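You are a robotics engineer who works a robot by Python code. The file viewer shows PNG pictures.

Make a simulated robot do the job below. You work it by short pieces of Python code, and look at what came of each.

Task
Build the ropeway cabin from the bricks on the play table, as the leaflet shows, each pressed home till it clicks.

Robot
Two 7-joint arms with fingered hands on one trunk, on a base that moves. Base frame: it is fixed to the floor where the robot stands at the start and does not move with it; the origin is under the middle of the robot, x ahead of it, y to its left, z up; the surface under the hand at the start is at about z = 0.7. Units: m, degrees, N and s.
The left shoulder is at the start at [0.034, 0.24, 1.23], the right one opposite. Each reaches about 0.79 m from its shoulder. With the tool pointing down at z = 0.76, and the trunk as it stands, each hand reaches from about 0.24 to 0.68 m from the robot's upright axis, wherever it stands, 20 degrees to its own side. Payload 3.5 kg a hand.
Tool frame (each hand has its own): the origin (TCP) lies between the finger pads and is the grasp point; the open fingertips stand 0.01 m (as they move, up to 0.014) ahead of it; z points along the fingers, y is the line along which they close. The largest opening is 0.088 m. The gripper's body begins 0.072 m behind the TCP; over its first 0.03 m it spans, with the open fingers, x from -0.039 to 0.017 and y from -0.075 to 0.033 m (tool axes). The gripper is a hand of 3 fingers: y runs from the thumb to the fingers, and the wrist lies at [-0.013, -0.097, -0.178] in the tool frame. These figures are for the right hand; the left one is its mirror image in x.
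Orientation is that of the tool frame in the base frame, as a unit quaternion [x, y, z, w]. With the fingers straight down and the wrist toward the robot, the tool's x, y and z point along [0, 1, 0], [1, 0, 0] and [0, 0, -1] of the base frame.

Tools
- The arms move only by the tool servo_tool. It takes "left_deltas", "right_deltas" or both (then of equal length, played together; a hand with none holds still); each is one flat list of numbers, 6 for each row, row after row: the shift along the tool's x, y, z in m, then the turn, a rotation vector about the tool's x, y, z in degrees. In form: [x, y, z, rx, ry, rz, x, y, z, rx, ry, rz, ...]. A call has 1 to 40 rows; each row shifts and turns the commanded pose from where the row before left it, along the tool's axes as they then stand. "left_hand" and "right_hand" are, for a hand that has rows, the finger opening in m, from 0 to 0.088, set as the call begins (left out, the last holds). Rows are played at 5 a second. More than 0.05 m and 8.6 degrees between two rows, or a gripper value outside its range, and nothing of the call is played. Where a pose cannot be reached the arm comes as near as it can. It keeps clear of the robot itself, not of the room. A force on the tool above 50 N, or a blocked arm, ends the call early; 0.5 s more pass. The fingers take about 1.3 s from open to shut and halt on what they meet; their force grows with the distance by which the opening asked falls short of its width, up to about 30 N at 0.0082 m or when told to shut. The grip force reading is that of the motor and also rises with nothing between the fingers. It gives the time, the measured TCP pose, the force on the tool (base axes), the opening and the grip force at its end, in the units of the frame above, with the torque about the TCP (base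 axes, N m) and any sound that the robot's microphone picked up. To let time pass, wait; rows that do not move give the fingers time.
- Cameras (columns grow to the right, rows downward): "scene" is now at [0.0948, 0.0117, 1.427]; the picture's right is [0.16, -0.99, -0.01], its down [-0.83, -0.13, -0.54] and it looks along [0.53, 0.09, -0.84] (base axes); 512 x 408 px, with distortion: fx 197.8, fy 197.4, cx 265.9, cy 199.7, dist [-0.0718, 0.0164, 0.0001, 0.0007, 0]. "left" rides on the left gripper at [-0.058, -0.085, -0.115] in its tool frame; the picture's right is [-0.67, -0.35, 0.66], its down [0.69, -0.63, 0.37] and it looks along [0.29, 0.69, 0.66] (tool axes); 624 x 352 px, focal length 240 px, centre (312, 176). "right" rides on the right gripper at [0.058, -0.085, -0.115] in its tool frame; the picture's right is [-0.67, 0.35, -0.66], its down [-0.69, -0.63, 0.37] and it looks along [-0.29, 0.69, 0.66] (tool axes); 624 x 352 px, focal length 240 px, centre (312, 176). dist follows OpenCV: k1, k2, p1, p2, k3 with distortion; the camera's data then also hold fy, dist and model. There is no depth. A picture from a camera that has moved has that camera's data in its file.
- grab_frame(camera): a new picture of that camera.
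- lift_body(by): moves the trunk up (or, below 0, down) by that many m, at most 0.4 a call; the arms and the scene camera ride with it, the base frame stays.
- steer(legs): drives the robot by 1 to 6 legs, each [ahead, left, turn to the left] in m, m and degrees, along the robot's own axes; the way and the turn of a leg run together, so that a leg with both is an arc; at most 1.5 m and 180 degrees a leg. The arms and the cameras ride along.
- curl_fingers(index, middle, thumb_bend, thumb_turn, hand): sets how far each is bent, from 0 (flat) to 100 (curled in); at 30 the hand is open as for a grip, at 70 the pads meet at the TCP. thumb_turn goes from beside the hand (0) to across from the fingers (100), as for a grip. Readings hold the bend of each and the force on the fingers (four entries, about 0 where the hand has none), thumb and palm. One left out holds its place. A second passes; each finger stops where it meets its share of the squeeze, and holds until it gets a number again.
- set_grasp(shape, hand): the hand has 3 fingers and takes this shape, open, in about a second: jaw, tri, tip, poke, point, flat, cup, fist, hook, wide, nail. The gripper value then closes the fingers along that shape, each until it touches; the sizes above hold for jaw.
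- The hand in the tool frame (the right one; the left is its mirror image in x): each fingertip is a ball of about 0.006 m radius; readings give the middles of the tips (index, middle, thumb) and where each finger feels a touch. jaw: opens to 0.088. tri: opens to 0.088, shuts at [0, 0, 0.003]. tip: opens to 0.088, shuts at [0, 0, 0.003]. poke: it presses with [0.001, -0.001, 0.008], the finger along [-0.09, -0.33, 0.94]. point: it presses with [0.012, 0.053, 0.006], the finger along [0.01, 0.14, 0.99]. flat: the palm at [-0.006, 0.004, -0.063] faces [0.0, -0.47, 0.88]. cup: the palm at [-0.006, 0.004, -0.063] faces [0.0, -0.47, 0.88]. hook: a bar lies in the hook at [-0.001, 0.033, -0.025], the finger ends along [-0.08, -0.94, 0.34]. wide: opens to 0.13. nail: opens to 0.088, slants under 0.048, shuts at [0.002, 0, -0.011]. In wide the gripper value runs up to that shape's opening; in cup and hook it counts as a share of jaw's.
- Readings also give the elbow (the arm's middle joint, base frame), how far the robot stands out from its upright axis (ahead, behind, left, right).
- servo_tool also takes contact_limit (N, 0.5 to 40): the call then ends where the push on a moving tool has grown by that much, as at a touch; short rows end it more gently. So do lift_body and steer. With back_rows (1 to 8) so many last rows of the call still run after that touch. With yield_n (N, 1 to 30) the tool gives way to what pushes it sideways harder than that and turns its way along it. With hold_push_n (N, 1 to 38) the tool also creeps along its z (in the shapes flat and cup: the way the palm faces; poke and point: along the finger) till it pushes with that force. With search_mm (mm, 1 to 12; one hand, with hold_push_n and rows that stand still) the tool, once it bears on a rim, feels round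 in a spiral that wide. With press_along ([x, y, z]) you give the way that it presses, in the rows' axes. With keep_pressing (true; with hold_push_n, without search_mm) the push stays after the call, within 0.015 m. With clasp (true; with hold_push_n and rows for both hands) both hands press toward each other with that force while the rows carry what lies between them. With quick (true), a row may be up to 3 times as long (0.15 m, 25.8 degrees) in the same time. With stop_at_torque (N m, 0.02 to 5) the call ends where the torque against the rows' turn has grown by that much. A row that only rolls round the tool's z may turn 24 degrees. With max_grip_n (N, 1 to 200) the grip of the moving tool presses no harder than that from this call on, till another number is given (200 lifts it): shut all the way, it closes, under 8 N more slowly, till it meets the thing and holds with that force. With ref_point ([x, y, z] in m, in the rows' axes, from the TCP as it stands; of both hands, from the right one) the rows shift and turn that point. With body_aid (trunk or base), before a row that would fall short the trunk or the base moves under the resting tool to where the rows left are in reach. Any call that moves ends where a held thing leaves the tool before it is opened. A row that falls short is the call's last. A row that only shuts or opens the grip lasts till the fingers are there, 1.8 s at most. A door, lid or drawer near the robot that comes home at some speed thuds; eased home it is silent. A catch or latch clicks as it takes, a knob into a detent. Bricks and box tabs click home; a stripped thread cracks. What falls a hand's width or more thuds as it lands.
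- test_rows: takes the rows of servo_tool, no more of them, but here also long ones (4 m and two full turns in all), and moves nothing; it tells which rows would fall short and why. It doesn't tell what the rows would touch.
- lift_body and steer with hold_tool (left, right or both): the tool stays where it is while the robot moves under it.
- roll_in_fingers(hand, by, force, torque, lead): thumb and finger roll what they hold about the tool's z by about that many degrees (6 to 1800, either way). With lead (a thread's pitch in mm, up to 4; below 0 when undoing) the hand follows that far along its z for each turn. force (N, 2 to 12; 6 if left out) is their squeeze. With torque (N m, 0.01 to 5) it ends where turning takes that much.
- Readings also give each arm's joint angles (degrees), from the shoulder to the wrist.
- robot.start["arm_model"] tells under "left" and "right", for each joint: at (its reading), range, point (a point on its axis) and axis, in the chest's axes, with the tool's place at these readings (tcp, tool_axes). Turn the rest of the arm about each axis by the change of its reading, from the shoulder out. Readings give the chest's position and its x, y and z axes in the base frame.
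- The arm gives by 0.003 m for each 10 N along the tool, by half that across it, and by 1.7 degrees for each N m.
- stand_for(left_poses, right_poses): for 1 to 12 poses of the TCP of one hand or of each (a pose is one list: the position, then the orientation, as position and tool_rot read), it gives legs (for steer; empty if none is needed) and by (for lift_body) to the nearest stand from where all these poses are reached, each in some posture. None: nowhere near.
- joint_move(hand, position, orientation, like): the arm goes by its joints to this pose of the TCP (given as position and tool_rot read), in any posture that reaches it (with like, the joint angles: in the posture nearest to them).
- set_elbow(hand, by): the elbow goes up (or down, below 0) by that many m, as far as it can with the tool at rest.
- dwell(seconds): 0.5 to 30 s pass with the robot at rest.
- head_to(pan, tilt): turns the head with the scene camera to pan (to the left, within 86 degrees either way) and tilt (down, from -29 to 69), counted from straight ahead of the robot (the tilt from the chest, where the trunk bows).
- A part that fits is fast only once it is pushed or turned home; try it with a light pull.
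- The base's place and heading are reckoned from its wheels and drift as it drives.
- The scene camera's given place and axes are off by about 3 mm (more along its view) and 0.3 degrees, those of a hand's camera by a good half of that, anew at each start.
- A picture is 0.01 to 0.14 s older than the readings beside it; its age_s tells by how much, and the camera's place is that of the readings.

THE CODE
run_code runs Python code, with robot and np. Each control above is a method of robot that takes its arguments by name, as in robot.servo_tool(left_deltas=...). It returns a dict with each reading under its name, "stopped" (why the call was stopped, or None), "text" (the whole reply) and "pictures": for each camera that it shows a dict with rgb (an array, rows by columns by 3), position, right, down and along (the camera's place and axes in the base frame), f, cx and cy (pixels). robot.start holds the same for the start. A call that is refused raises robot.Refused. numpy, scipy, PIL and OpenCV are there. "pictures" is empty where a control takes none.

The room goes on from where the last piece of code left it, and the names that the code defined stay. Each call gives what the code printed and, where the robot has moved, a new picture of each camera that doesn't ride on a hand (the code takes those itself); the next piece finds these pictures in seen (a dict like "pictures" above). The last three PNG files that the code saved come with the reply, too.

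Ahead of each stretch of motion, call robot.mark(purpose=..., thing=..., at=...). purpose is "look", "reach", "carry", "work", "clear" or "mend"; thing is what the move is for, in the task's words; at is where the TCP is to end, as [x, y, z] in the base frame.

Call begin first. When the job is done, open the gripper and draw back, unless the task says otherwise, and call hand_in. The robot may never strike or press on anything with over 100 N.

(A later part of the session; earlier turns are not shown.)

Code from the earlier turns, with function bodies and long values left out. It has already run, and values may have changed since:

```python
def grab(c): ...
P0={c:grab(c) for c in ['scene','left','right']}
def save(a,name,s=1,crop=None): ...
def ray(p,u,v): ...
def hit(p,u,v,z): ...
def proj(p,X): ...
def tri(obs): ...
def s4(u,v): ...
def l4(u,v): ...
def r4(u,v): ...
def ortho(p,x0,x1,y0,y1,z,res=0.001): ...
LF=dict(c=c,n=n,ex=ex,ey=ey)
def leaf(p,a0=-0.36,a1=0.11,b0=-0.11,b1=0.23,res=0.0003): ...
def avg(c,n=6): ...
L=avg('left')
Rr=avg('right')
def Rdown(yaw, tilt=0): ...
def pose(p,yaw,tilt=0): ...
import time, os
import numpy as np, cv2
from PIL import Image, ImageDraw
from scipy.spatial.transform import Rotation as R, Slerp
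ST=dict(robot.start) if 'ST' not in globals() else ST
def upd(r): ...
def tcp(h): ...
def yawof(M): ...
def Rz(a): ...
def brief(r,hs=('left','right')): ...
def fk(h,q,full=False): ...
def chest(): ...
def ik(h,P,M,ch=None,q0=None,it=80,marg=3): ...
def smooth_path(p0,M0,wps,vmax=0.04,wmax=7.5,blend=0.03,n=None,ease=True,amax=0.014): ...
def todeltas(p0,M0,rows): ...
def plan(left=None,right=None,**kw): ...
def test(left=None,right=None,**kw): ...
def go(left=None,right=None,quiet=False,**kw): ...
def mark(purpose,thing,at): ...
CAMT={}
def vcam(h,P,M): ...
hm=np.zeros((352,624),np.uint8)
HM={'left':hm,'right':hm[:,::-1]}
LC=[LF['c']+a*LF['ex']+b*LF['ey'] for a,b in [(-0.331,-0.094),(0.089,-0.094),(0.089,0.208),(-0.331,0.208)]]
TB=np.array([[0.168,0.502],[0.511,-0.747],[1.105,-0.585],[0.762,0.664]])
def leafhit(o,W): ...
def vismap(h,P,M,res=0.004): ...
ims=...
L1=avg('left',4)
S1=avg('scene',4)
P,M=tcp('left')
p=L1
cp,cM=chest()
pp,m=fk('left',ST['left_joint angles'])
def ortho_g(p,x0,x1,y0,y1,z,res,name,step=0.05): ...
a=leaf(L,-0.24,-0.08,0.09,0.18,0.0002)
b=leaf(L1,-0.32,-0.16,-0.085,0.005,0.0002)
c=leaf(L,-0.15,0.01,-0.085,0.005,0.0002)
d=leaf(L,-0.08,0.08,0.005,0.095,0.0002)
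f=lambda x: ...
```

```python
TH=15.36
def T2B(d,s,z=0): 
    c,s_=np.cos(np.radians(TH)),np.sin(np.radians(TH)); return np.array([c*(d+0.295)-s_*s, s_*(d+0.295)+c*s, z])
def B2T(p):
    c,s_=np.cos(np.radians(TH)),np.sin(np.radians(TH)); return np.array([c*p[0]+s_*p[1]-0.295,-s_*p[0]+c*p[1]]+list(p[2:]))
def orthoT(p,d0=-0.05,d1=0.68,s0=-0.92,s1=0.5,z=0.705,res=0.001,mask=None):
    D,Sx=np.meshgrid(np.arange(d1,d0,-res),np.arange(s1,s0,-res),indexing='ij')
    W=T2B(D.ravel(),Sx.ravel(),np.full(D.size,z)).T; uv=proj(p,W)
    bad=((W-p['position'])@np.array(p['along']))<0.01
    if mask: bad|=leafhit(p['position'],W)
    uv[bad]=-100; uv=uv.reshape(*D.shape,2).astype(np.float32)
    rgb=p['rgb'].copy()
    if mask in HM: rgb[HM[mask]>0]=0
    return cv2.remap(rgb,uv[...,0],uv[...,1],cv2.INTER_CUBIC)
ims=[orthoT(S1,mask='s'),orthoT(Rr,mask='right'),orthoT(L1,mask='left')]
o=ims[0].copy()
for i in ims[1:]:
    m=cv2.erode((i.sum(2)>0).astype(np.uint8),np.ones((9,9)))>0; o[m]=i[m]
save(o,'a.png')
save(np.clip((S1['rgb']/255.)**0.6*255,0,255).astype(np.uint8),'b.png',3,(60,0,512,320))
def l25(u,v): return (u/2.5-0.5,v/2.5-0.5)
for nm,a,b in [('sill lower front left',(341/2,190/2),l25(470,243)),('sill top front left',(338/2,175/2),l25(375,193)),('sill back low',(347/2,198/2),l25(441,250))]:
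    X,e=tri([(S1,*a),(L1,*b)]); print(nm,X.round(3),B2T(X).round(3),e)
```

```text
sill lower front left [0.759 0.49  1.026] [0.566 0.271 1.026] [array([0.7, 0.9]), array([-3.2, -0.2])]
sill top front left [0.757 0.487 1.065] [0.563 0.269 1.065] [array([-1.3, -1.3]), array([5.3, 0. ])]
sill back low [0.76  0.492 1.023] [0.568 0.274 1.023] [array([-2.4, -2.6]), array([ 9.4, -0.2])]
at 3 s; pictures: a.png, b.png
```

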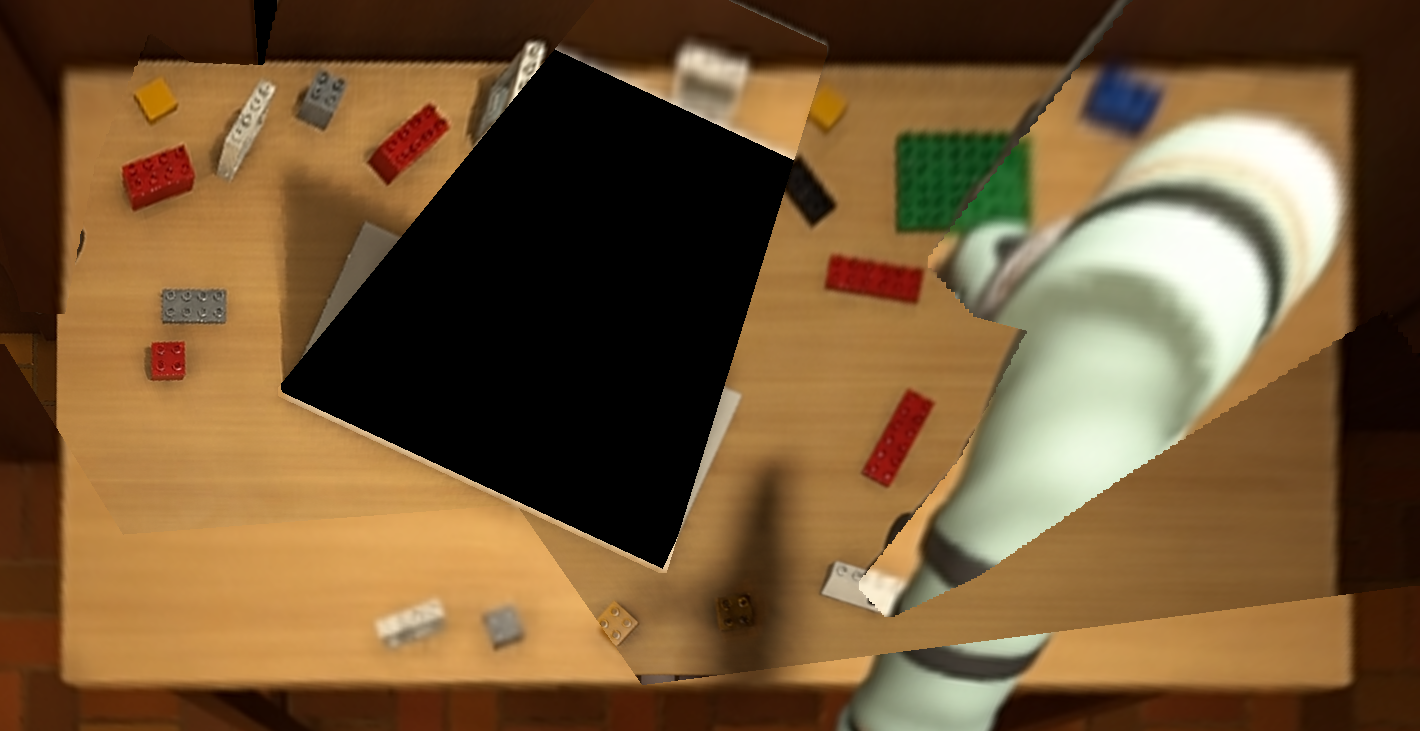

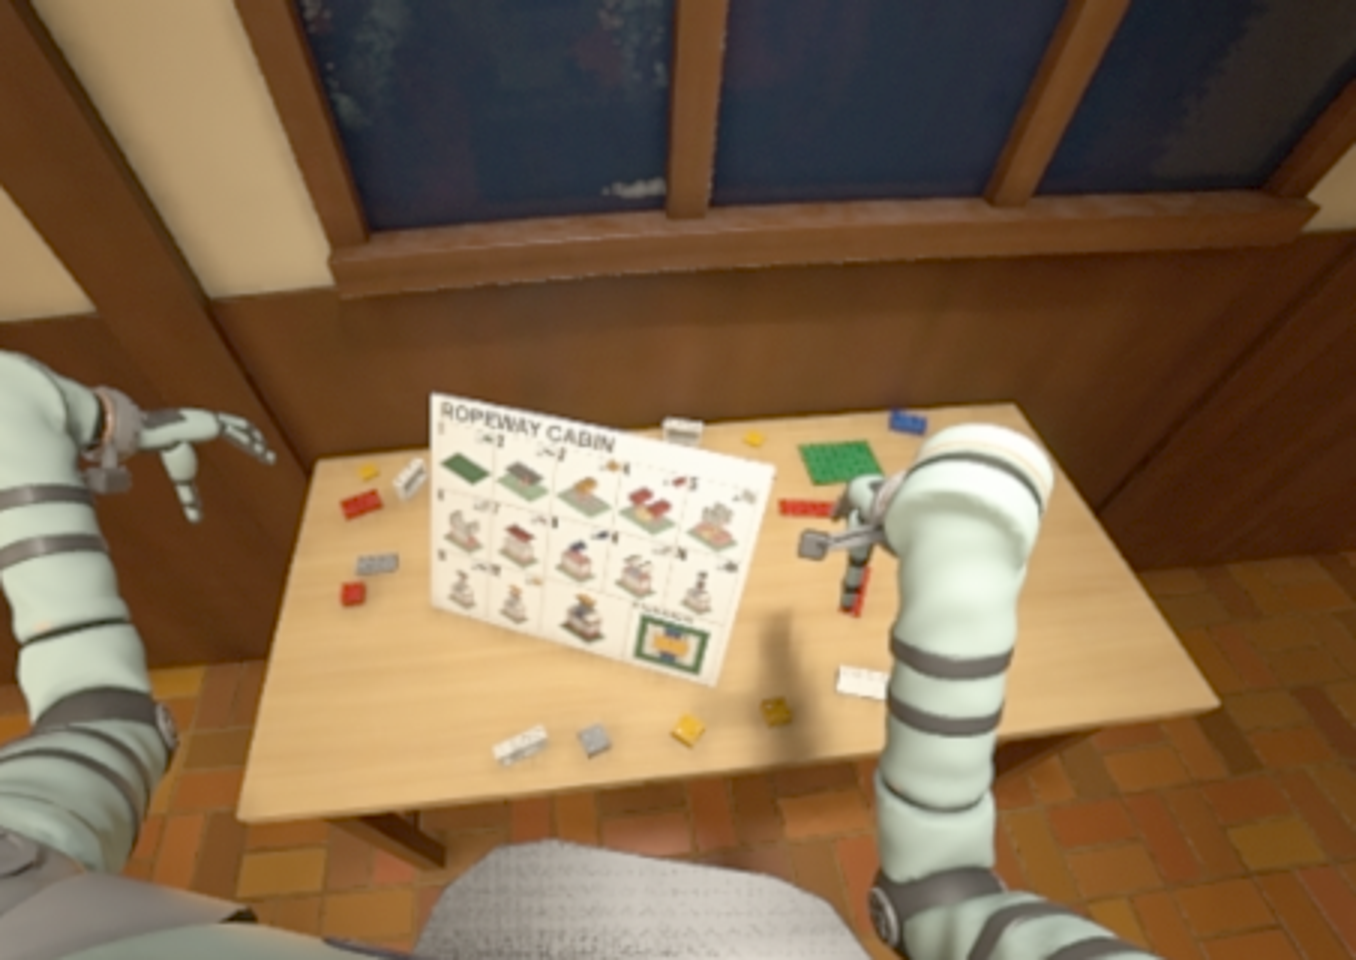

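```python
def s3(u,v): return (60+u/3-0.5,v/3-0.5)
for nm,uv in [('Lleg foot',(443,866)),('Lleg foot b',(444,838)),('wall floor L',(230,660)),('wall floor R',(1250,560))]:
    print(nm,B2T(hit(S1,*s3(*uv),0)).round(3))
for uv in [(330,820),(1100,732),(997,783),(997,745),(385,812)]:
    print(uv,[B2T(hit(S1,*s3(*uv),z)).round(2)[:2] for z in (0,0.2,0.4,0.6)])
for uv in [(555,843),(490,850),(420,935),(790,885),(865,955)]:
    print('base',uv,[hit(S1,*s3(*uv),z).round(2)[:2] for z in (0.1,0.3,0.5,0.7)])
for d in [0.3,0.4,0.45,0.5,0.55]:
  for z in [0.72,0.87]:
    out=[]
    for yaw in [15,105]:
        r=robot.stand_for(right_poses=[pose(T2B(d,-0.468,z),yaw)]); out.append(r['text'].replace('\n',' '))
    print(d,z,out)
```

```text
Lleg foot [0.043 0.374 0.   ]
Lleg foot b [0.104 0.373 0.   ]
wall floor L [0.635 0.995 0.   ]
wall floor R [ 0.625 -2.095  0.   ]
(330, 820) [array([0.17, 0.65]), array([0.12, 0.56]), array([0.07, 0.46]), array([0.02, 0.37])]
(1100, 732) [array([ 0.16, -1.29]), array([ 0.11, -1.11]), array([ 0.06, -0.93]), array([ 0.01, -0.75])]
(997, 783) [array([ 0.07, -0.96]), array([ 0.03, -0.82]), array([-0.  , -0.69]), array([-0.04, -0.56])]
(997, 745) [array([ 0.16, -1.  ]), array([ 0.11, -0.86]), array([ 0.06, -0.72]), array([ 0.01, -0.58])]
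(385, 812) [array([0.18, 0.52]), array([0.12, 0.44]), array([0.07, 0.37]), array([0.02, 0.29])]
base (555, 843) [array([0.3, 0.2]), array([0.27, 0.17]), array([0.24, 0.14]), array([0.21, 0.11])]
base (490, 850) [array([0.27, 0.33]), array([0.24, 0.28]), array([0.21, 0.23]), array([0.19, 0.19])]
base (420, 935) [array([0.08, 0.43]), array([0.09, 0.36]), array([0.09, 0.3 ]), array([0.09, 0.24])]
base (790, 885) [array([ 0.29, -0.3 ]), array([ 0.26, -0.25]), array([ 0.23, -0.21]), array([ 0.2 , -0.16])]
base (865, 955) [array([ 0.18, -0.45]), array([ 0.17, -0.38]), array([ 0.16, -0.31]), array([ 0.14, -0.24])]
0.3 0.72 ['legs: [] by: -0.3', 'legs: [[0.075, -0.075, 0.0], [0.0, 0.0, 15.0]] by: -0.3']
0.3 0.87 ['legs: [[0.075, -0.075, 0.0]] by: -0.1', 'legs: [[0.15, -0.15, 0.0]] by: -0.3']
0.4 0.72 ['legs: [[0.075, 0.0, 0.0]] by: -0.3', 'legs: [[0.15, -0.075, 0.0], [0.0, 0.0, 15.0]] by: -0.3']
0.4 0.87 ['legs: [[0.075, 0.0, 0.0], [0.0, 0.0, 15.0]] by: -0.2', 'legs: [[0.15, -0.15, 0.0], [0.0, 0.0, 30.0]] by: -0.3']
0.45 0.72 ['legs: [[0.075, 0.0, 0.0], [0.0, 0.0, 15.0]] by: -0.3', 'legs: [[0.15, -0.15, 0.0], [0.0, 0.0, 30.0]] by: -0.3']
0.45 0.87 ['legs: [[0.15, -0.075, 0.0], [0.0, 0.0, 15.0]] by: -0.2', 'legs: [[0.225, -0.3, 0.0], [0.0, 0.0, 15.0]] by: -0.3']
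0.5 0.72 ['legs: [[0.15, 0.0, 0.0], [0.0, 0.0, 15.0]] by: -0.3', 'legs: [[0.225, -0.3, 0.0], [0.0, 0.0, 15.0]] by: -0.3']
0.5 0.87 ['legs: [[0.15, 0.0, 0.0], [0.0, 0.0, 15.0]] by: -0.3', 'legs: [[0.225, -0.3, 0.0], [0.0, 0.0, 15.0]] by: -0.3']
0.55 0.72 ['legs: [[0.15, -0.075, 0.0], [0.0, 0.0, 15.0]] by: -0.3', 'legs: [[0.225, -0.3, 0.0], [0.0, 0.0, 15.0]] by: -0.3']
0.55 0.87 ['legs: [[0.15, -0.15, 0.0], [0.0, 0.0, 30.0]] by: -0.3', 'legs: [[0.225, -0.525, 0.0], [0.0, 0.0, 90.0]] by: -0.2']
at 3 s; pictures: scene
```

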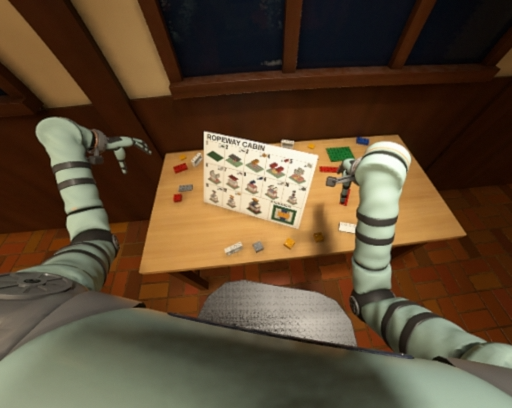

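```python
c=[([0.6,-0.2,1.03],30),([0.62,-0.2,1.05],50),([0.6,-0.12,1.08],40),([0.65,-0.25,1.0],60),([0.58,-0.1,1.12],30),([0.62,-0.15,1.1],60)]
ims=[vismap('right',P,Rdown(y)) for P,y in c]
save(np.vstack([np.hstack(ims[:3]),np.hstack(ims[3:])]),'a.png')
for P,y in c: test(right=[(P,Rdown(y))])
```

```text
7 rows: every row is in reach
right fingertips at the last pose, as now bent (base frame): [[0.638, -0.172, 1.03], [0.646, -0.184, 1.029], [0.555, -0.226, 1.031]]
10 rows: every row is in reach
right fingertips at the last pose, as now bent (base frame): [[0.646, -0.16, 1.05], [0.657, -0.169, 1.049], [0.586, -0.239, 1.051]]
8 rows: every row is in reach
right fingertips at the last pose, as now bent (base frame): [[0.633, -0.086, 1.08], [0.642, -0.096, 1.079], [0.56, -0.153, 1.081]]
11 rows: every row is in reach
right fingertips at the last pose, as now bent (base frame): [[0.669, -0.206, 1.0], [0.681, -0.212, 0.999], [0.623, -0.294, 1.001]]
8 rows: every row is in reach
right fingertips at the last pose, as now bent (base frame): [[0.618, -0.072, 1.12], [0.626, -0.084, 1.119], [0.535, -0.126, 1.121]]
11 rows: every row is in reach
right fingertips at the last pose, as now bent (base frame): [[0.638, -0.106, 1.1], [0.651, -0.112, 1.099], [0.593, -0.194, 1.101]]
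at 3 s; pictures: scene, a.png
```

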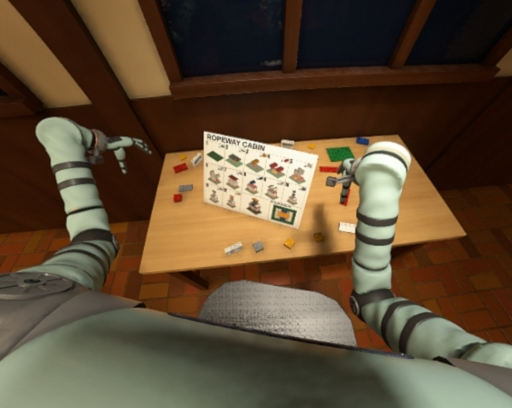

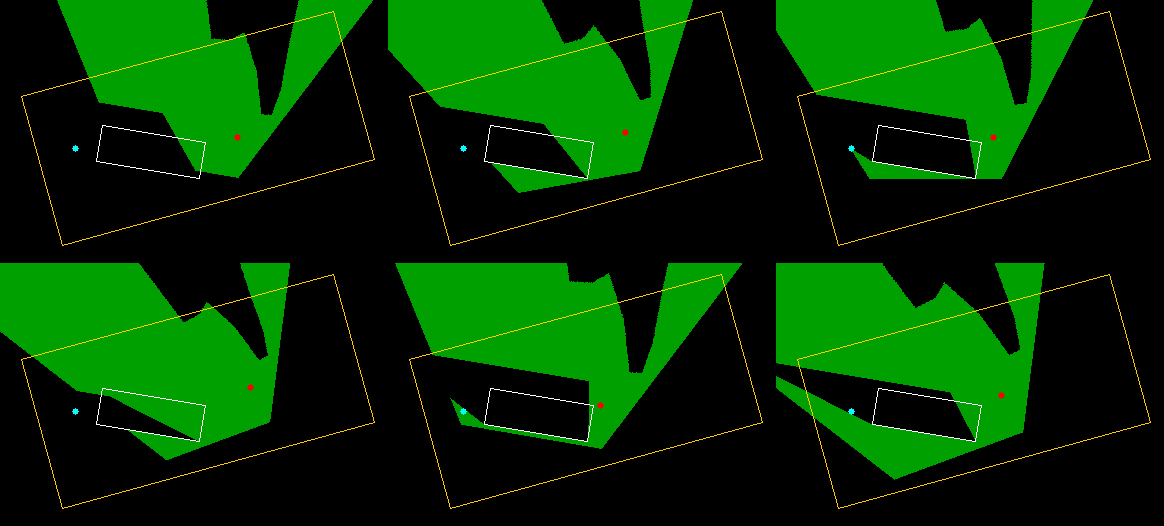

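```python
mark('look','black 2x6 plates behind the leaflet',[0.6,-0.23,1.0])
go(right=[([0.6,-0.23,1.0],Rdown(45))])
R2=avg('right',6); S2=avg('scene',3)
save(R2,'a.png',2.5)
save(orthoT(R2,mask='right'),'b.png')
```

```text
t 6.4 stopped None {"right joints allow a turn about the tool's z of": [160.0, -50.0]}
  right [ 0.5995 -0.2313  1.0019] yaw 44.8 z [-0.001  0.007 -1.   ] F [-0.8, 0.0, -0.6] M [0.03, 0.0, 0.01] op 0.0876 g 0.0 ff [0.0, 0.1, 0.0, 0.1, 0.0, 0.0]
   err mm [-0.5 -1.3  1.9] deg [ 0.41  0.08 -0.18] q [48.2, 25.2, 1.2, 74.8, 81.4, -107.4, 2.2] n 9
5.710237895784771
0.79833984375
at 6 s; pictures: scene, a.png, b.png
```

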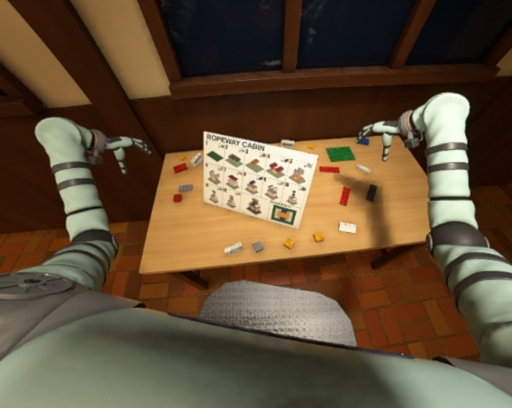

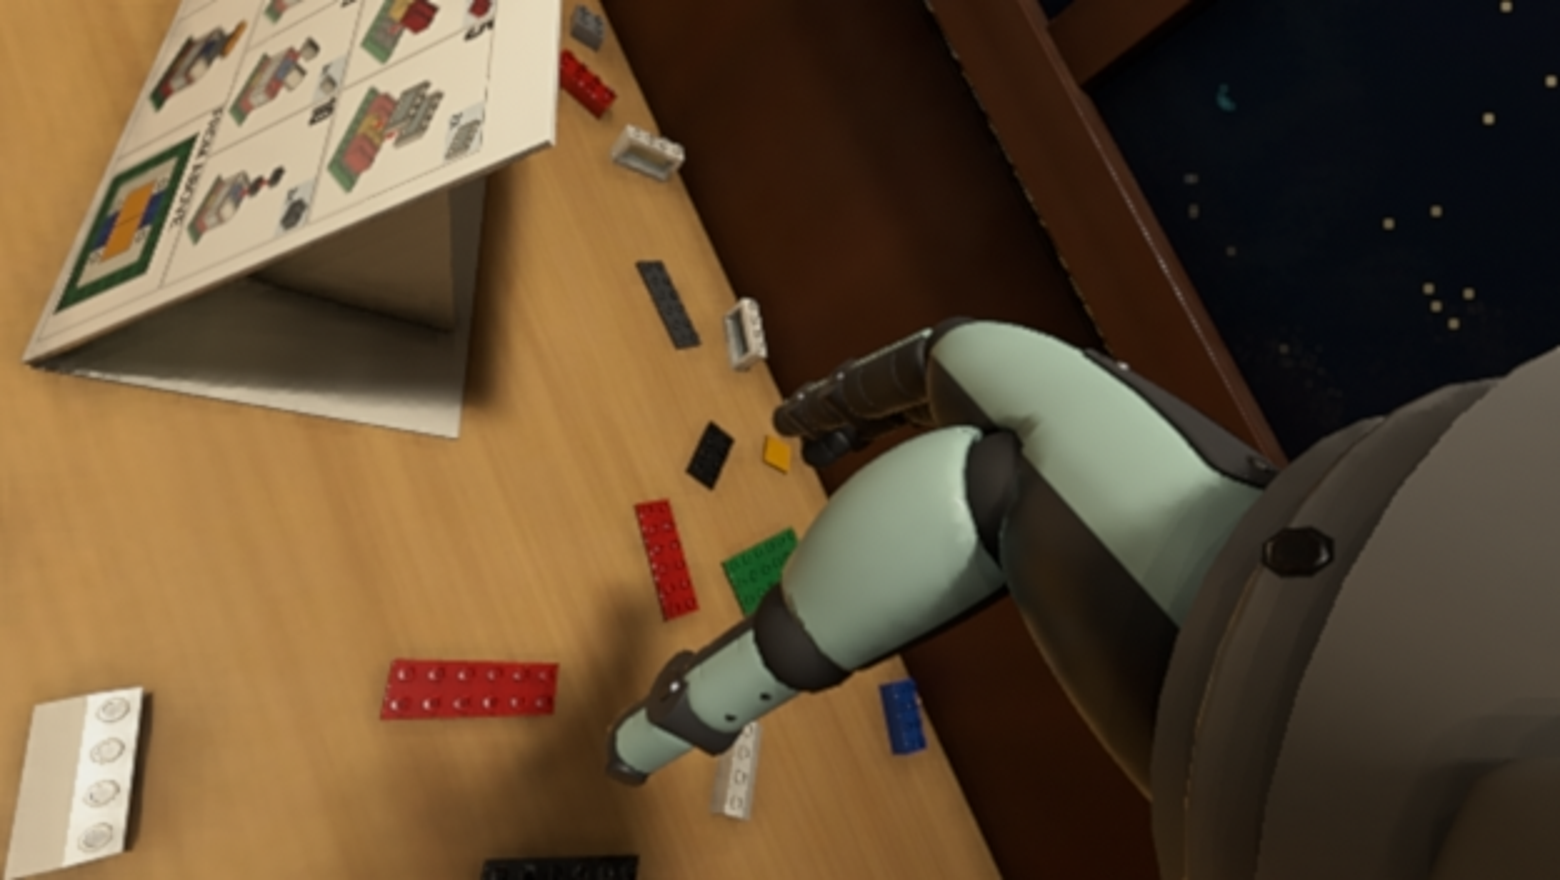

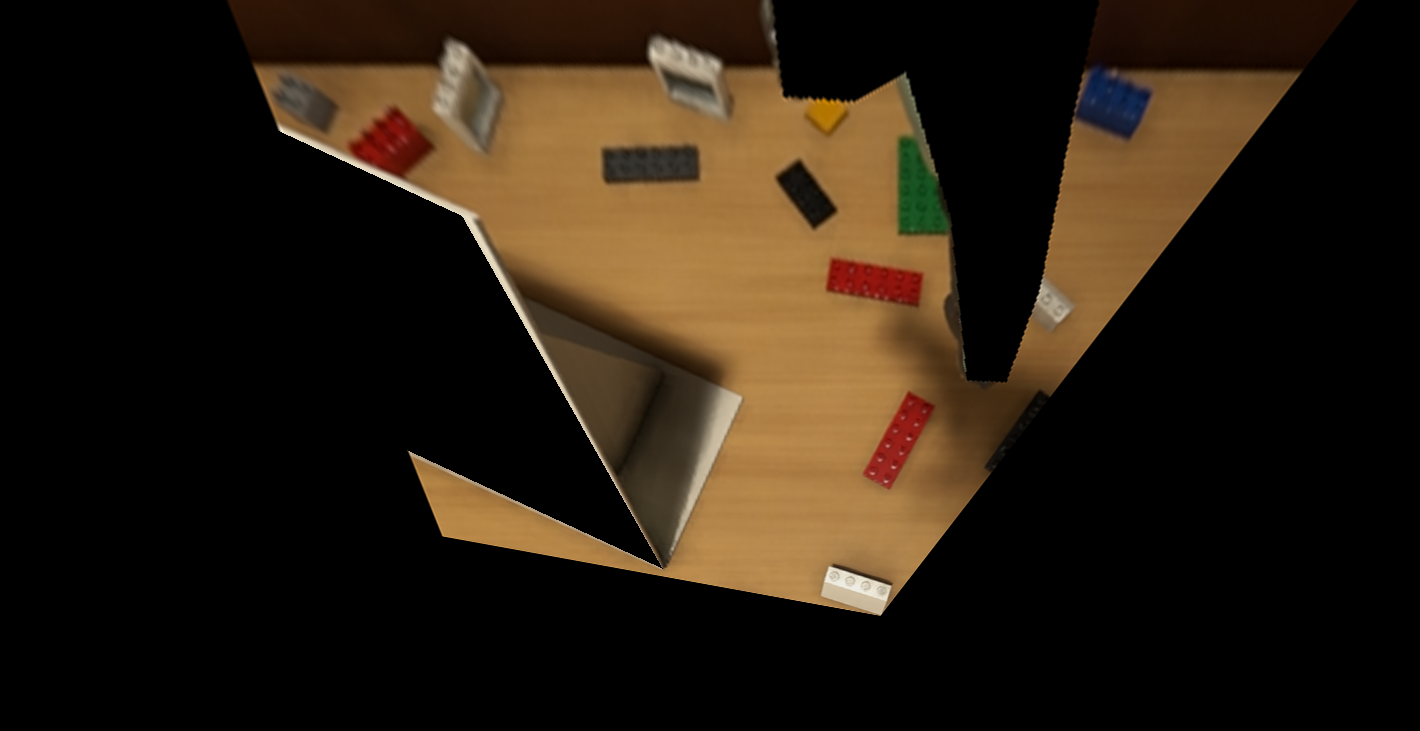

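```python
save(orthoT(S2),'a.png')
save(R2,'b.png',7,(220,40,340,210))
```

```text
at 6 s; pictures: a.png, b.png
```

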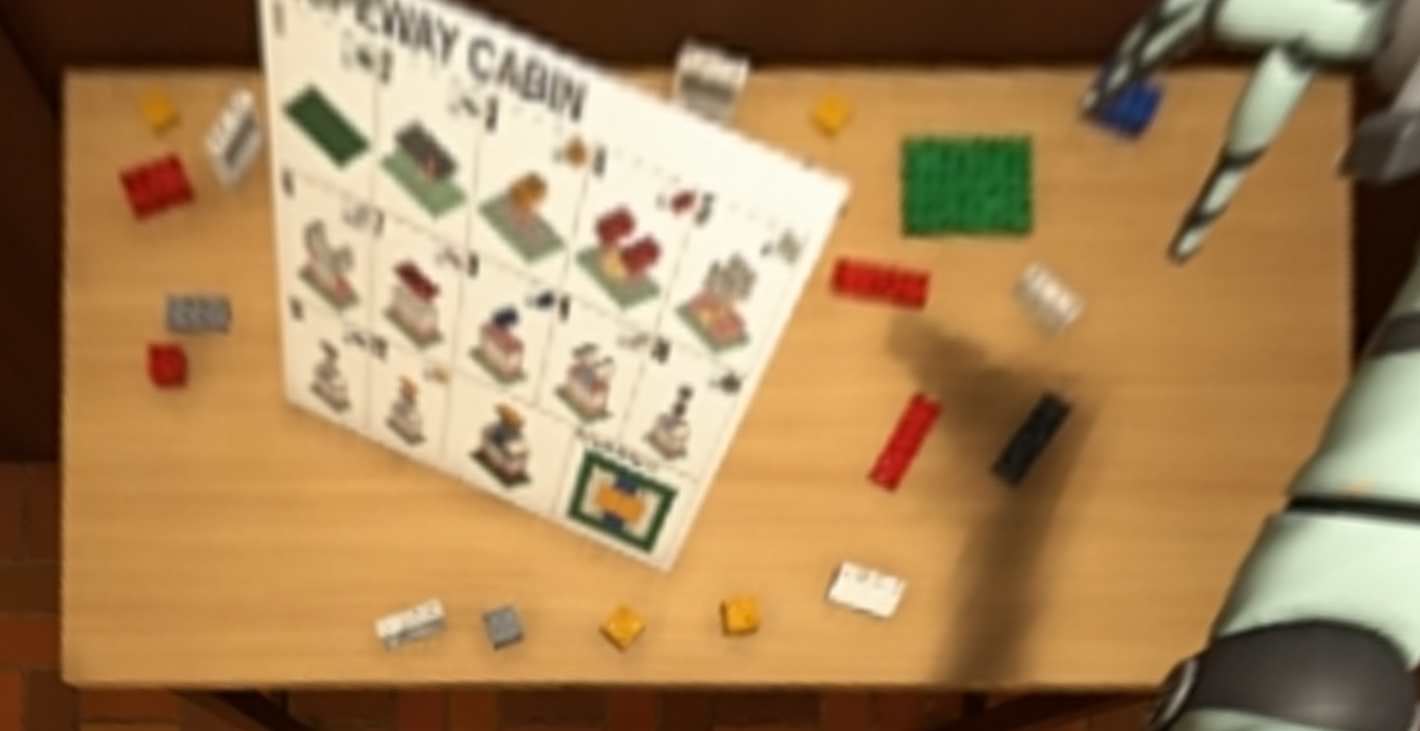

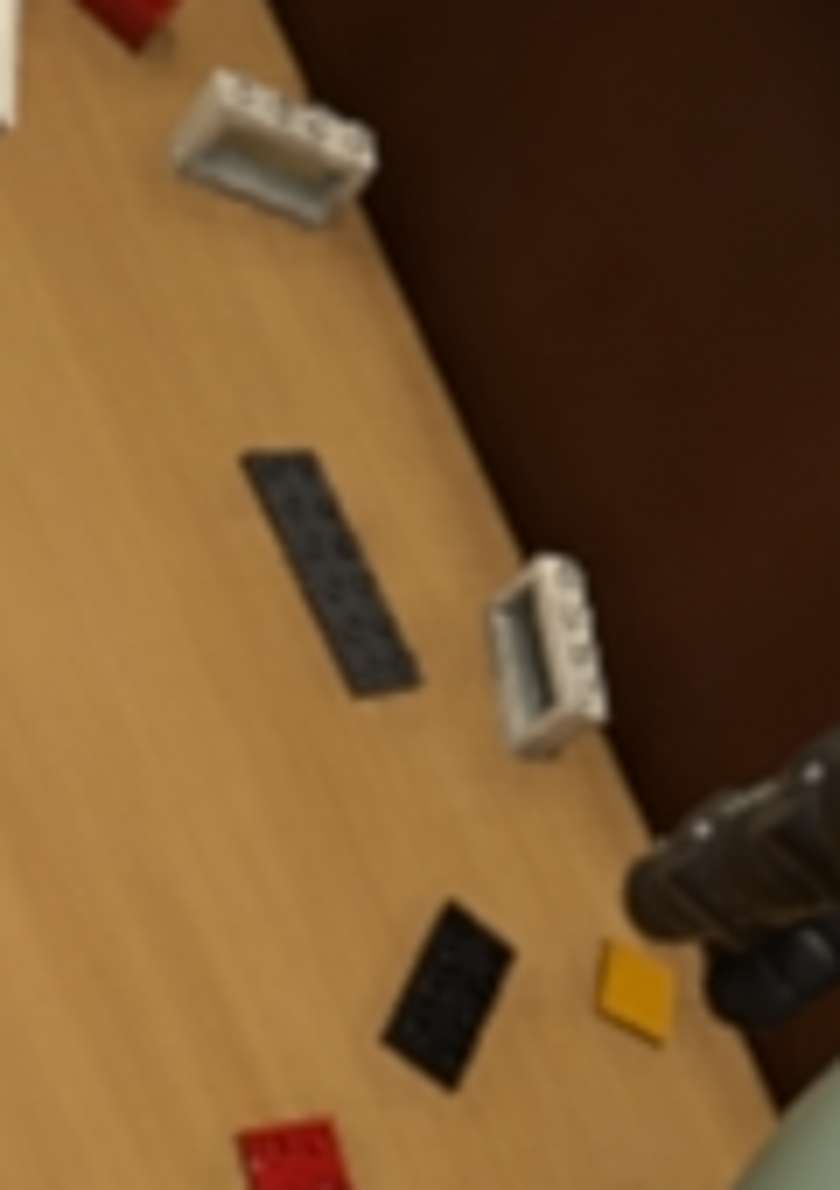

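```python
t0=time.time()
res=[]
rng=np.random.default_rng(0)
for i in range(60):
    d=rng.uniform(0.5,0.75); s=rng.uniform(-0.8,0.45); h=['left','right'][i%2]; yaw=rng.choice([0,45,90])*(1 if h=='right' else -1)
    r=robot.stand_for(**{h+'_poses':[pose(T2B(d,s,0.75),yaw+TH)]})
    if r.get('legs') is None: print(round(d,2),round(s,2),h,yaw,'none'); continue
    lg=np.array(r['legs']).reshape(-1,3).sum(0) if len(r['legs']) else np.zeros(3)
    st=B2T(lg[:2]); res.append((d,s,h,yaw,st[0],st[1],lg[2]-TH,r['by']))
    if time.time()-t0>100: break
for x in sorted(res,key=lambda x:x[5]): print('%.2f %.2f %s %d -> d %.3f s %.3f hd %.0f by %.2f'%x)
print(time.time()-t0)
```

```text
0.67 -0.31 left -90 none
0.73 -0.35 right 90 none
0.64 -0.4 left -90 none
0.72 -0.52 left -90 none
0.74 -0.22 right 90 none
0.69 -0.18 left -45 none
0.7 -0.28 right 45 none
0.65 -0.11 left -90 none
0.74 -0.34 right 45 none
0.73 -0.47 right 90 -> d 0.315 s -1.179 hd 75 by -0.30
0.64 -0.48 right 90 -> d 0.242 s -1.159 hd 75 by -0.30
0.70 -0.80 left -45 -> d 0.170 s -1.139 hd -15 by -0.10
0.56 -0.73 right 90 -> d 0.170 s -1.139 hd 45 by -0.20
0.59 -0.67 right 90 -> d 0.170 s -1.139 hd 45 by -0.30
0.64 -0.44 right 90 -> d 0.170 s -1.139 hd 75 by -0.30
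0.65 -0.76 left -90 -> d 0.098 s -1.119 hd -15 by -0.20
0.73 -0.75 left -45 -> d 0.098 s -1.119 hd -15 by -0.20
0.71 -0.72 right 0 -> d 0.025 s -1.099 hd 75 by -0.20
0.70 -0.50 left -90 -> d 0.262 s -1.086 hd -0 by -0.20
0.60 -0.55 left -90 -> d 0.262 s -1.086 hd -0 by -0.20
0.67 -0.55 left -90 -> d 0.262 s -1.086 hd -0 by -0.20
0.74 -0.61 left -45 -> d 0.262 s -1.086 hd -0 by -0.20
0.62 -0.51 left -90 -> d 0.262 s -1.086 hd -0 by -0.20
0.51 -0.64 left 0 -> d -0.250 s -0.401 hd -45 by -0.30
0.66 -0.46 left 0 -> d -0.210 s -0.257 hd -75 by -0.30
0.54 -0.24 left -90 -> d -0.210 s -0.257 hd -30 by -0.30
0.63 -0.25 left 0 -> d -0.210 s -0.257 hd -30 by -0.30
0.59 -0.26 left -90 -> d -0.210 s -0.257 hd -30 by -0.30
0.57 -0.27 right 45 -> d -0.190 s -0.184 hd 15 by -0.30
0.58 -0.31 right 45 -> d -0.190 s -0.184 hd 15 by -0.30
0.51 -0.38 right 90 -> d -0.190 s -0.184 hd 15 by -0.30
0.65 -0.43 right 0 -> d -0.190 s -0.184 hd 15 by -0.30
0.54 -0.29 right 90 -> d -0.190 s -0.184 hd 15 by -0.30
0.53 -0.44 right 0 -> d -0.150 s -0.040 hd -0 by -0.30
0.51 0.11 right 90 -> d -0.223 s -0.020 hd 45 by -0.30
0.54 0.28 left 0 -> d -0.223 s -0.020 hd -15 by -0.30
0.68 -0.14 right 0 -> d -0.223 s -0.020 hd 45 by -0.30
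0.58 -0.19 left -90 -> d -0.223 s -0.020 hd -45 by -0.30
0.61 -0.02 left -45 -> d -0.223 s -0.020 hd -45 by -0.30
0.53 0.11 right 90 -> d -0.223 s -0.020 hd 45 by -0.30
0.51 0.12 right 90 -> d -0.223 s -0.020 hd 45 by -0.30
0.50 0.15 right 90 -> d -0.223 s -0.020 hd 45 by -0.30
0.64 -0.06 left 0 -> d -0.223 s -0.020 hd -45 by -0.30
0.56 0.31 left 0 -> d -0.203 s 0.052 hd -15 by -0.30
0.50 0.22 right 0 -> d -0.183 s 0.125 hd 15 by -0.30
0.52 0.24 right 45 -> d -0.183 s 0.125 hd 15 by -0.30
0.63 0.36 left 0 -> d -0.183 s 0.125 hd -15 by -0.30
0.66 -0.03 right 90 -> d 1.081 s 0.478 hd -75 by -0.30
0.67 0.01 right 90 -> d 1.081 s 0.478 hd -75 by -0.20
0.74 -0.18 right 45 -> d 1.081 s 0.478 hd -75 by -0.30
0.60 0.22 left -90 -> d 0.048 s 0.683 hd -75 by -0.20
0.64 0.37 right 90 -> d 0.285 s 0.696 hd -15 by -0.10
0.60 0.45 left -90 -> d 0.285 s 0.696 hd -15 by -0.10
0.72 0.43 right 0 -> d 0.285 s 0.696 hd -15 by 0.00
0.72 0.23 right 90 -> d 0.285 s 0.696 hd -0 by -0.20
0.60 0.24 right 90 -> d 0.285 s 0.696 hd -15 by -0.20
0.73 -0.04 left -90 -> d 0.213 s 0.716 hd -105 by -0.30
0.68 0.09 left -90 -> d 0.213 s 0.716 hd -105 by -0.20
0.66 0.36 left -45 -> d 0.140 s 0.736 hd -30 by -0.30
0.73 0.41 left -90 -> d 0.305 s 0.769 hd -30 by -0.20
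24.21590805053711
at 6 s; pictures: scene
```

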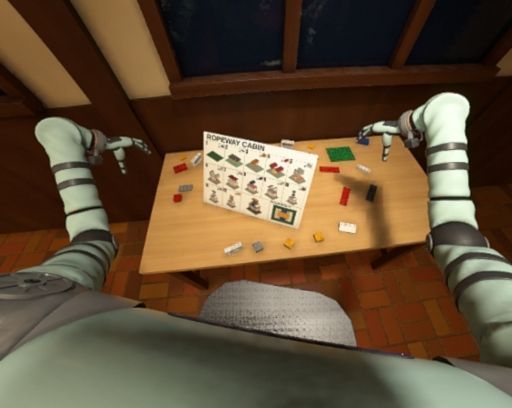

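```python
def RT(yaw,tilt=0): return Rdown(yaw+TH,tilt)
keys={'A':((0.24,-0.53,0.708),55),'B':((0.515,-0.15,0.708),90),'pl0':((0.495,-0.465,0.715),0),'pl90':((0.495,-0.465,0.715),90),'top0':((0.495,-0.465,0.87),0),'top90':((0.495,-0.465,0.80),90),'W3':((0.575,-0.2,0.73),70),'blue':((0.57,-0.618,0.712),-20),'y1':((0.063,-0.238,0.712),5),'y2':((0.053,-0.12,0.712),45),'WF':((0.05,0.09,0.73),20),'S1':((0.09,-0.36,0.71),75)}
r=robot.stand_for(right_poses=[pose(T2B(*p),y+TH) for p,y in keys.values()]); print(r['text'])
def chest_at(d,s,hd,by,f=None,pitch=None):
    f=-0.011-by*0.18 if f is None else f; pitch=3.5-by*35 if pitch is None else pitch
    Mz=Rz(hd+TH); return T2B(d,s,1.231+by)+Mz@np.array([f,0,0]), Mz@R.from_euler('y',pitch,degrees=True).as_matrix()
for st in [(-0.235,-0.33,45,-0.2),(-0.225,-0.3,35,-0.2),(-0.235,-0.3,45,-0.25)]:
    ch=chest_at(*st); print(st)
    for k,(p,y) in keys.items():
        q,e,pts=ik('right',T2B(*p),RT(y),ch,it=150); print('  ',k,round(e,4),q.round(0),'elbow',B2T(pts[3]).round(2))
```

```text
legs: None
by: None
(-0.235, -0.33, 45, -0.2)
   A 0.0 [-29.  17.  53. 129. 100. -99.  -9.] elbow [-0.08 -0.66  0.8 ]
   B 0.0002 [ 68.  37.  11.  18.  78. -86. -50.] elbow [ 0.26 -0.35  0.94]
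   pl0 0.0003 [ 11.  38.  35.  96.  49. -96.  50.] elbow [ 0.14 -0.57  0.8 ]
   pl90 0.0001 [  25.   53.   36.   53.  108. -119.  -42.] elbow [ 0.22 -0.56  0.87]
   top0 0.0 [  17.   55.   38.  101.   75. -125.   69.] elbow [ 0.2  -0.59  0.87]
   top90 0.0 [  25.   60.   36.   60.  120. -130.  -26.] elbow [ 0.23 -0.57  0.9 ]
   W3 0.0036 [ 71.  43.  15.  11.  68. -74. -43.] elbow [ 0.28 -0.37  0.97]
   blue 0.0001 [ 16.  49.  44.  63.  40. -82.  43.] elbow [ 0.19 -0.58  0.85]
   y1 0.0045 [ -26.  -20.  -40.  141.  -29. -104.   69.] elbow [-0.2  -0.46  0.78]
   y2 0.0002 [  10.    1.  -39.  132.   20. -126.   75.] elbow [-0.02 -0.43  0.72]
   WF 0.0001 [  51.  -20.  -30.   74.   16. -128.  112.] elbow [-0.   -0.23  0.82]
   S1 0.0614 [-40.  64.   0. 141.  60. -36.   7.] elbow [ 0.06 -0.74  0.95]
(-0.225, -0.3, 35, -0.2)
   A 0.0001 [ -21.   23.   46.  127.  100. -102.   -7.] elbow [-0.07 -0.65  0.79]
   B 0.0099 [ 76.  29.   7.  11.  75. -81. -55.] elbow [ 0.25 -0.35  0.96]
   pl0 0.0 [ 20.  36.  25.  92.  47. -95.  48.] elbow [ 0.14 -0.56  0.8 ]
   pl90 0.0 [  38.   50.   25.   47.  104. -119.  -45.] elbow [ 0.22 -0.55  0.88]
   top0 0.0001 [  30.   51.   26.   98.   72. -124.   67.] elbow [ 0.2  -0.58  0.87]
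   top90 0.0002 [  40.   56.   25.   55.  117. -131.  -28.] elbow [ 0.23 -0.56  0.91]
   W3 0.0156 [ 73.  33.  19.  17.  60. -76. -41.] elbow [ 0.27 -0.37  0.99]
   blue 0.0002 [ 28.  48.  33.  59.  38. -79.  42.] elbow [ 0.19 -0.57  0.85]
   y1 0.0012 [-30. -20. -46. 141. -30. -99.  61.] elbow [-0.23 -0.44  0.79]
   y2 0.0002 [  10.   -0.  -46.  131.   20. -124.   71.] elbow [-0.03 -0.43  0.72]
   WF 0.0 [  56.  -20.  -45.   72.   31. -130.  120.] elbow [ 0.02 -0.23  0.83]
   S1 0.0554 [-28.  52.   0. 141.  74. -59.  -1.] elbow [-0.01 -0.73  0.88]
(-0.235, -0.3, 45, -0.25)
   A 0.0 [ -30.   21.   64.  129.  113. -107.   -5.] elbow [-0.07 -0.64  0.77]
   B 0.0002 [  57.   41.   14.   47.   87. -104.  -30.] elbow [ 0.27 -0.36  0.85]
   pl0 0.0 [   9.   43.   41.  100.   60. -104.   52.] elbow [ 0.15 -0.56  0.76]
   pl90 0.0002 [  22.   59.   40.   57.  118. -128.  -34.] elbow [ 0.23 -0.55  0.84]
   top0 0.0001 [  13.   63.   45.  100.   87. -129.   72.] elbow [ 0.21 -0.58  0.86]
   top90 0.0 [  23.   67.   40.   60.  132. -138.  -20.] elbow [ 0.24 -0.56  0.88]
   W3 0.0001 [ 60.  46.  17.  39.  77. -94. -24.] elbow [ 0.28 -0.37  0.88]
   blue 0.0 [ 14.  55.  50.  65.  48. -88.  43.] elbow [ 0.2  -0.57  0.82]
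   y1 0.075 [ -22.  -20.  -49.  141.  -37. -116.   76.] elbow [-0.22 -0.44  0.75]
   y2 0.0183 [  -2.  -20.  -37.  141.    2. -123.   47.] elbow [-0.13 -0.37  0.7 ]
   WF 0.0002 [  49.  -20.  -30.   89.   27. -148.  118.] elbow [-0.   -0.2   0.76]
   S1 0.0829 [-63.  73.  23. 141.  95. -23. -25.] elbow [ 0.07 -0.71  1.  ]
at 6 s; pictures: scene
```

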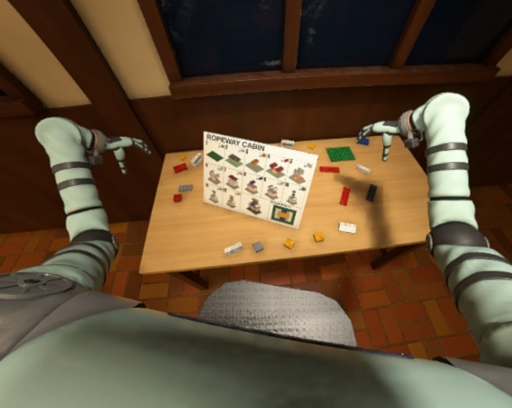

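```python
def basepose(): 
    x,y,h=ST['robot x, y, heading']; return np.array([x,y]),h
def leg_to(xy,hd,frm=None):
    p,h=frm if frm is not None else basepose()
    th=np.radians(hd-h); D=Rz(-h)[:2,:2]@(np.array(xy[:2])-p)
    V=np.eye(2) if abs(th)<1e-4 else np.array([[np.sin(th),-(1-np.cos(th))],[1-np.cos(th),np.sin(th)]])/th
    a=np.linalg.solve(V,D); return [float(a[0]),float(a[1]),float(hd-h)]
def stand():
    p,h=basepose(); return np.r_[B2T(p),h-TH].round(3)
lg=leg_to(T2B(-0.205,-0.33),TH+10); print(lg)
mark('reach','black 2x6 plate',T2B(0.425,-0.45,1.0))
r=upd(robot.steer(legs=[lg])); brief(r); print(stand(),ST['chest position'])
R3=avg('right',4); S3=avg('scene',2)
save(R3,'a.png',2)
```

```text
[0.10339086597198195, -0.32739969504429356, 25.259999999999998]
t 8.8 stopped None {}
  left [0.3703 0.365  0.9712] yaw 5.7 z [ 0.006  0.    -1.   ] F [-0.4, 0.9, 0.0] M [-0.01, -0.02, -0.02] op 0.0876 g 0.1 ff [0.0, 0.0, 0.0, 0.1, 0.0, 0.1]
  right [ 0.81   -0.2467  1.0025] yaw 70.5 z [-0.004  0.003 -1.   ] F [1.1, 1.1, 0.3] M [-0.02, 0.01, 0.01] op 0.0876 g 0.1 ff [0.1, 0.0, 0.0, 0.1, 0.0, 0.0]
[-0.209 -0.333 10.14 ] [0.1599, -0.3011, 1.231]
2.351826558857809
0.795968647875817
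at 9 s; pictures: scene, a.png
```

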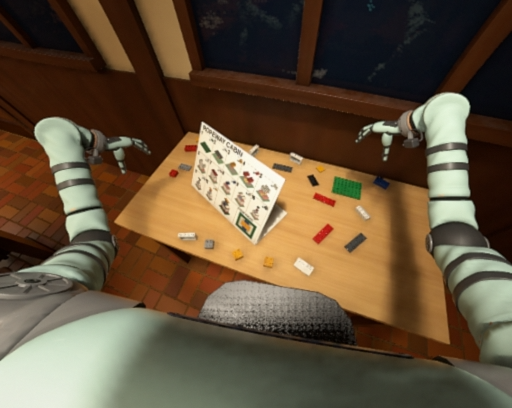

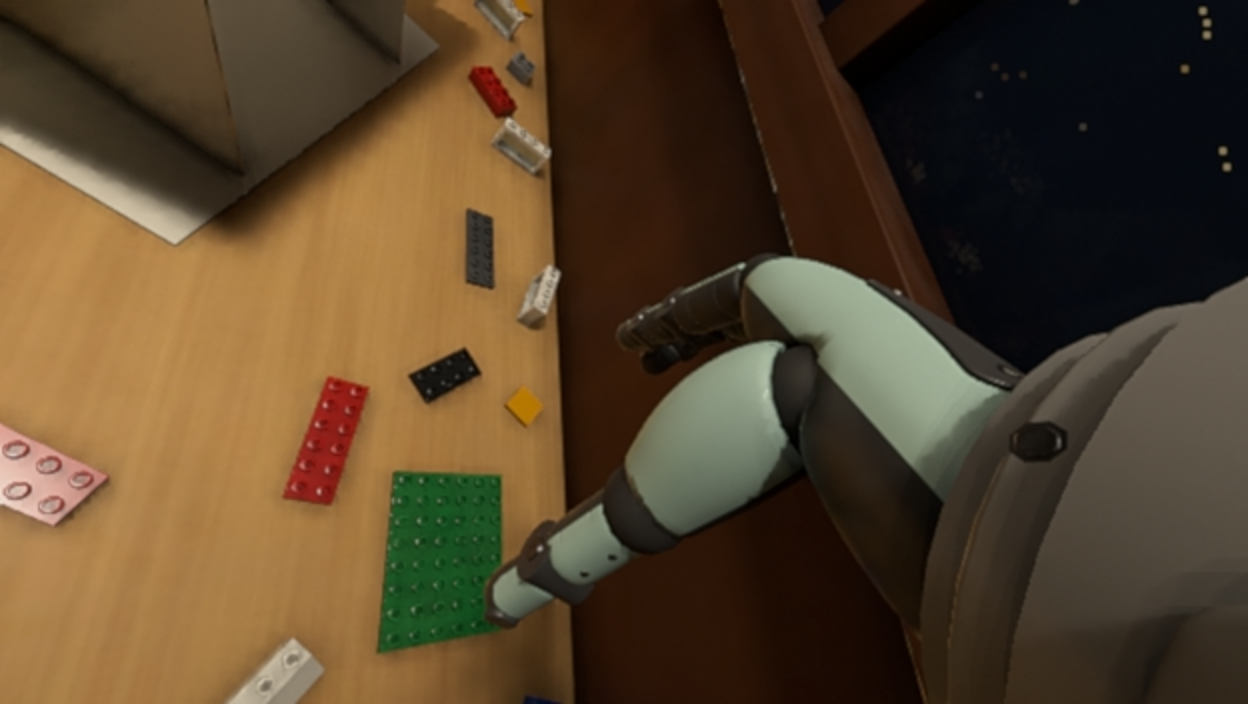

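```python
print(ST['right_elbow'],ST['left_elbow'],ST['right_joint angles'])
mark('reach','dark 2x6 plate',[0.81,-0.247,0.82])
r=upd(robot.lift_body(by=-0.18,hold_tool='left')); brief(r); print(r['text'])
R4=avg('right',4); S4=avg('scene',2)
save(R4,'a.png',2)
```

```text
[0.565, -0.4782, 1.0617] [0.1358, 0.1465, 1.0229] [48.2, 25.2, 1.2, 74.9, 81.4, -107.5, 2.3]
t 12.0 stopped None {}
  left [0.3708 0.364  0.973 ] yaw 5.7 z [ 0.004  0.002 -1.   ] F [-0.6, -0.3, -1.0] M [-0.01, 0.0, 0.01] op 0.0876 g 0.1 ff [0.0, 0.0, 0.0, 0.0, 0.0, 0.0]
  right [ 0.8096 -0.2488  0.8228] yaw 70.3 z [-0.002  0.    -1.   ] F [-0.4, 0.3, 0.3] M [-0.01, -0.02, 0.03] op 0.0876 g 0.1 ff [0.0, 0.1, 0.0, 0.1, 0.1, 0.0]
time_s: 12.0
left_position: [0.3708, 0.364, 0.973]
left_tool_rot: [0.671, 0.741, 0.002, 0.001]
left_ft_force: [-0.6, -0.3, -1.0]
left_moment: [-0.01, 0.0, 0.01]
left_opening: 0.0876
left_gripper_force: 0.1
left_shape: jaw
left_bend: [30.0, 30.0, 30.0, 97.0]
left_finger forces: [0.0, 0.0, 0.0, 0.0, 0.0, 0.0]
left_fingertips: [[-0.0042, 0.0486, 0.0025], [0.0095, 0.0496, 0.0035], [0.0, -0.0499, 0.0008]]
left_joint angles: [29.0, 69.2, 39.0, 95.8, 126.8, -131.3, 32.5]
left_elbow: [0.1142, 0.2483, 0.944]
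right_position: [0.8096, -0.2488, 0.8228]
right_tool_rot: [0.171, 0.985, 0.0, -0.001]
right_ft_force: [-0.4, 0.3, 0.3]
right_moment: [-0.01, -0.02, 0.03]
right_opening: 0.0876
right_gripper_force: 0.1
right_shape: jaw
right_bend: [30.0, 30.0, 30.0, 97.0]
right_finger forces: [0.0, 0.1, 0.0, 0.1, 0.1, 0.0]
right_fingertips: [[0.0048, 0.0486, 0.0022], [-0.009, 0.0508, 0.0025], [-0.0001, -0.0499, 0.0013]]
right_joint angles: [53.8, 54.8, -19.5, 97.3, 97.5, -88.9, 16.4]
right_elbow: [0.6297, -0.5704, 0.9106]
trunk travel left (down, up): [-0.126, 0.328]
robot x, y, heading: [0.1707, -0.2986, 25.5]
stands out: [0.656, 0.244, 0.617, 0.52]
chest position: [0.2237, -0.2731, 1.0391]
chest axes: [[0.8644, 0.4153, -0.2834], [-0.4332, 0.9013, -0.0007], [0.2551, 0.1234, 0.959]]
head pan, tilt: [9.0, 54.0]
0.9330777729215229
0.7997472426470589
at 12 s; pictures: scene, a.png
```

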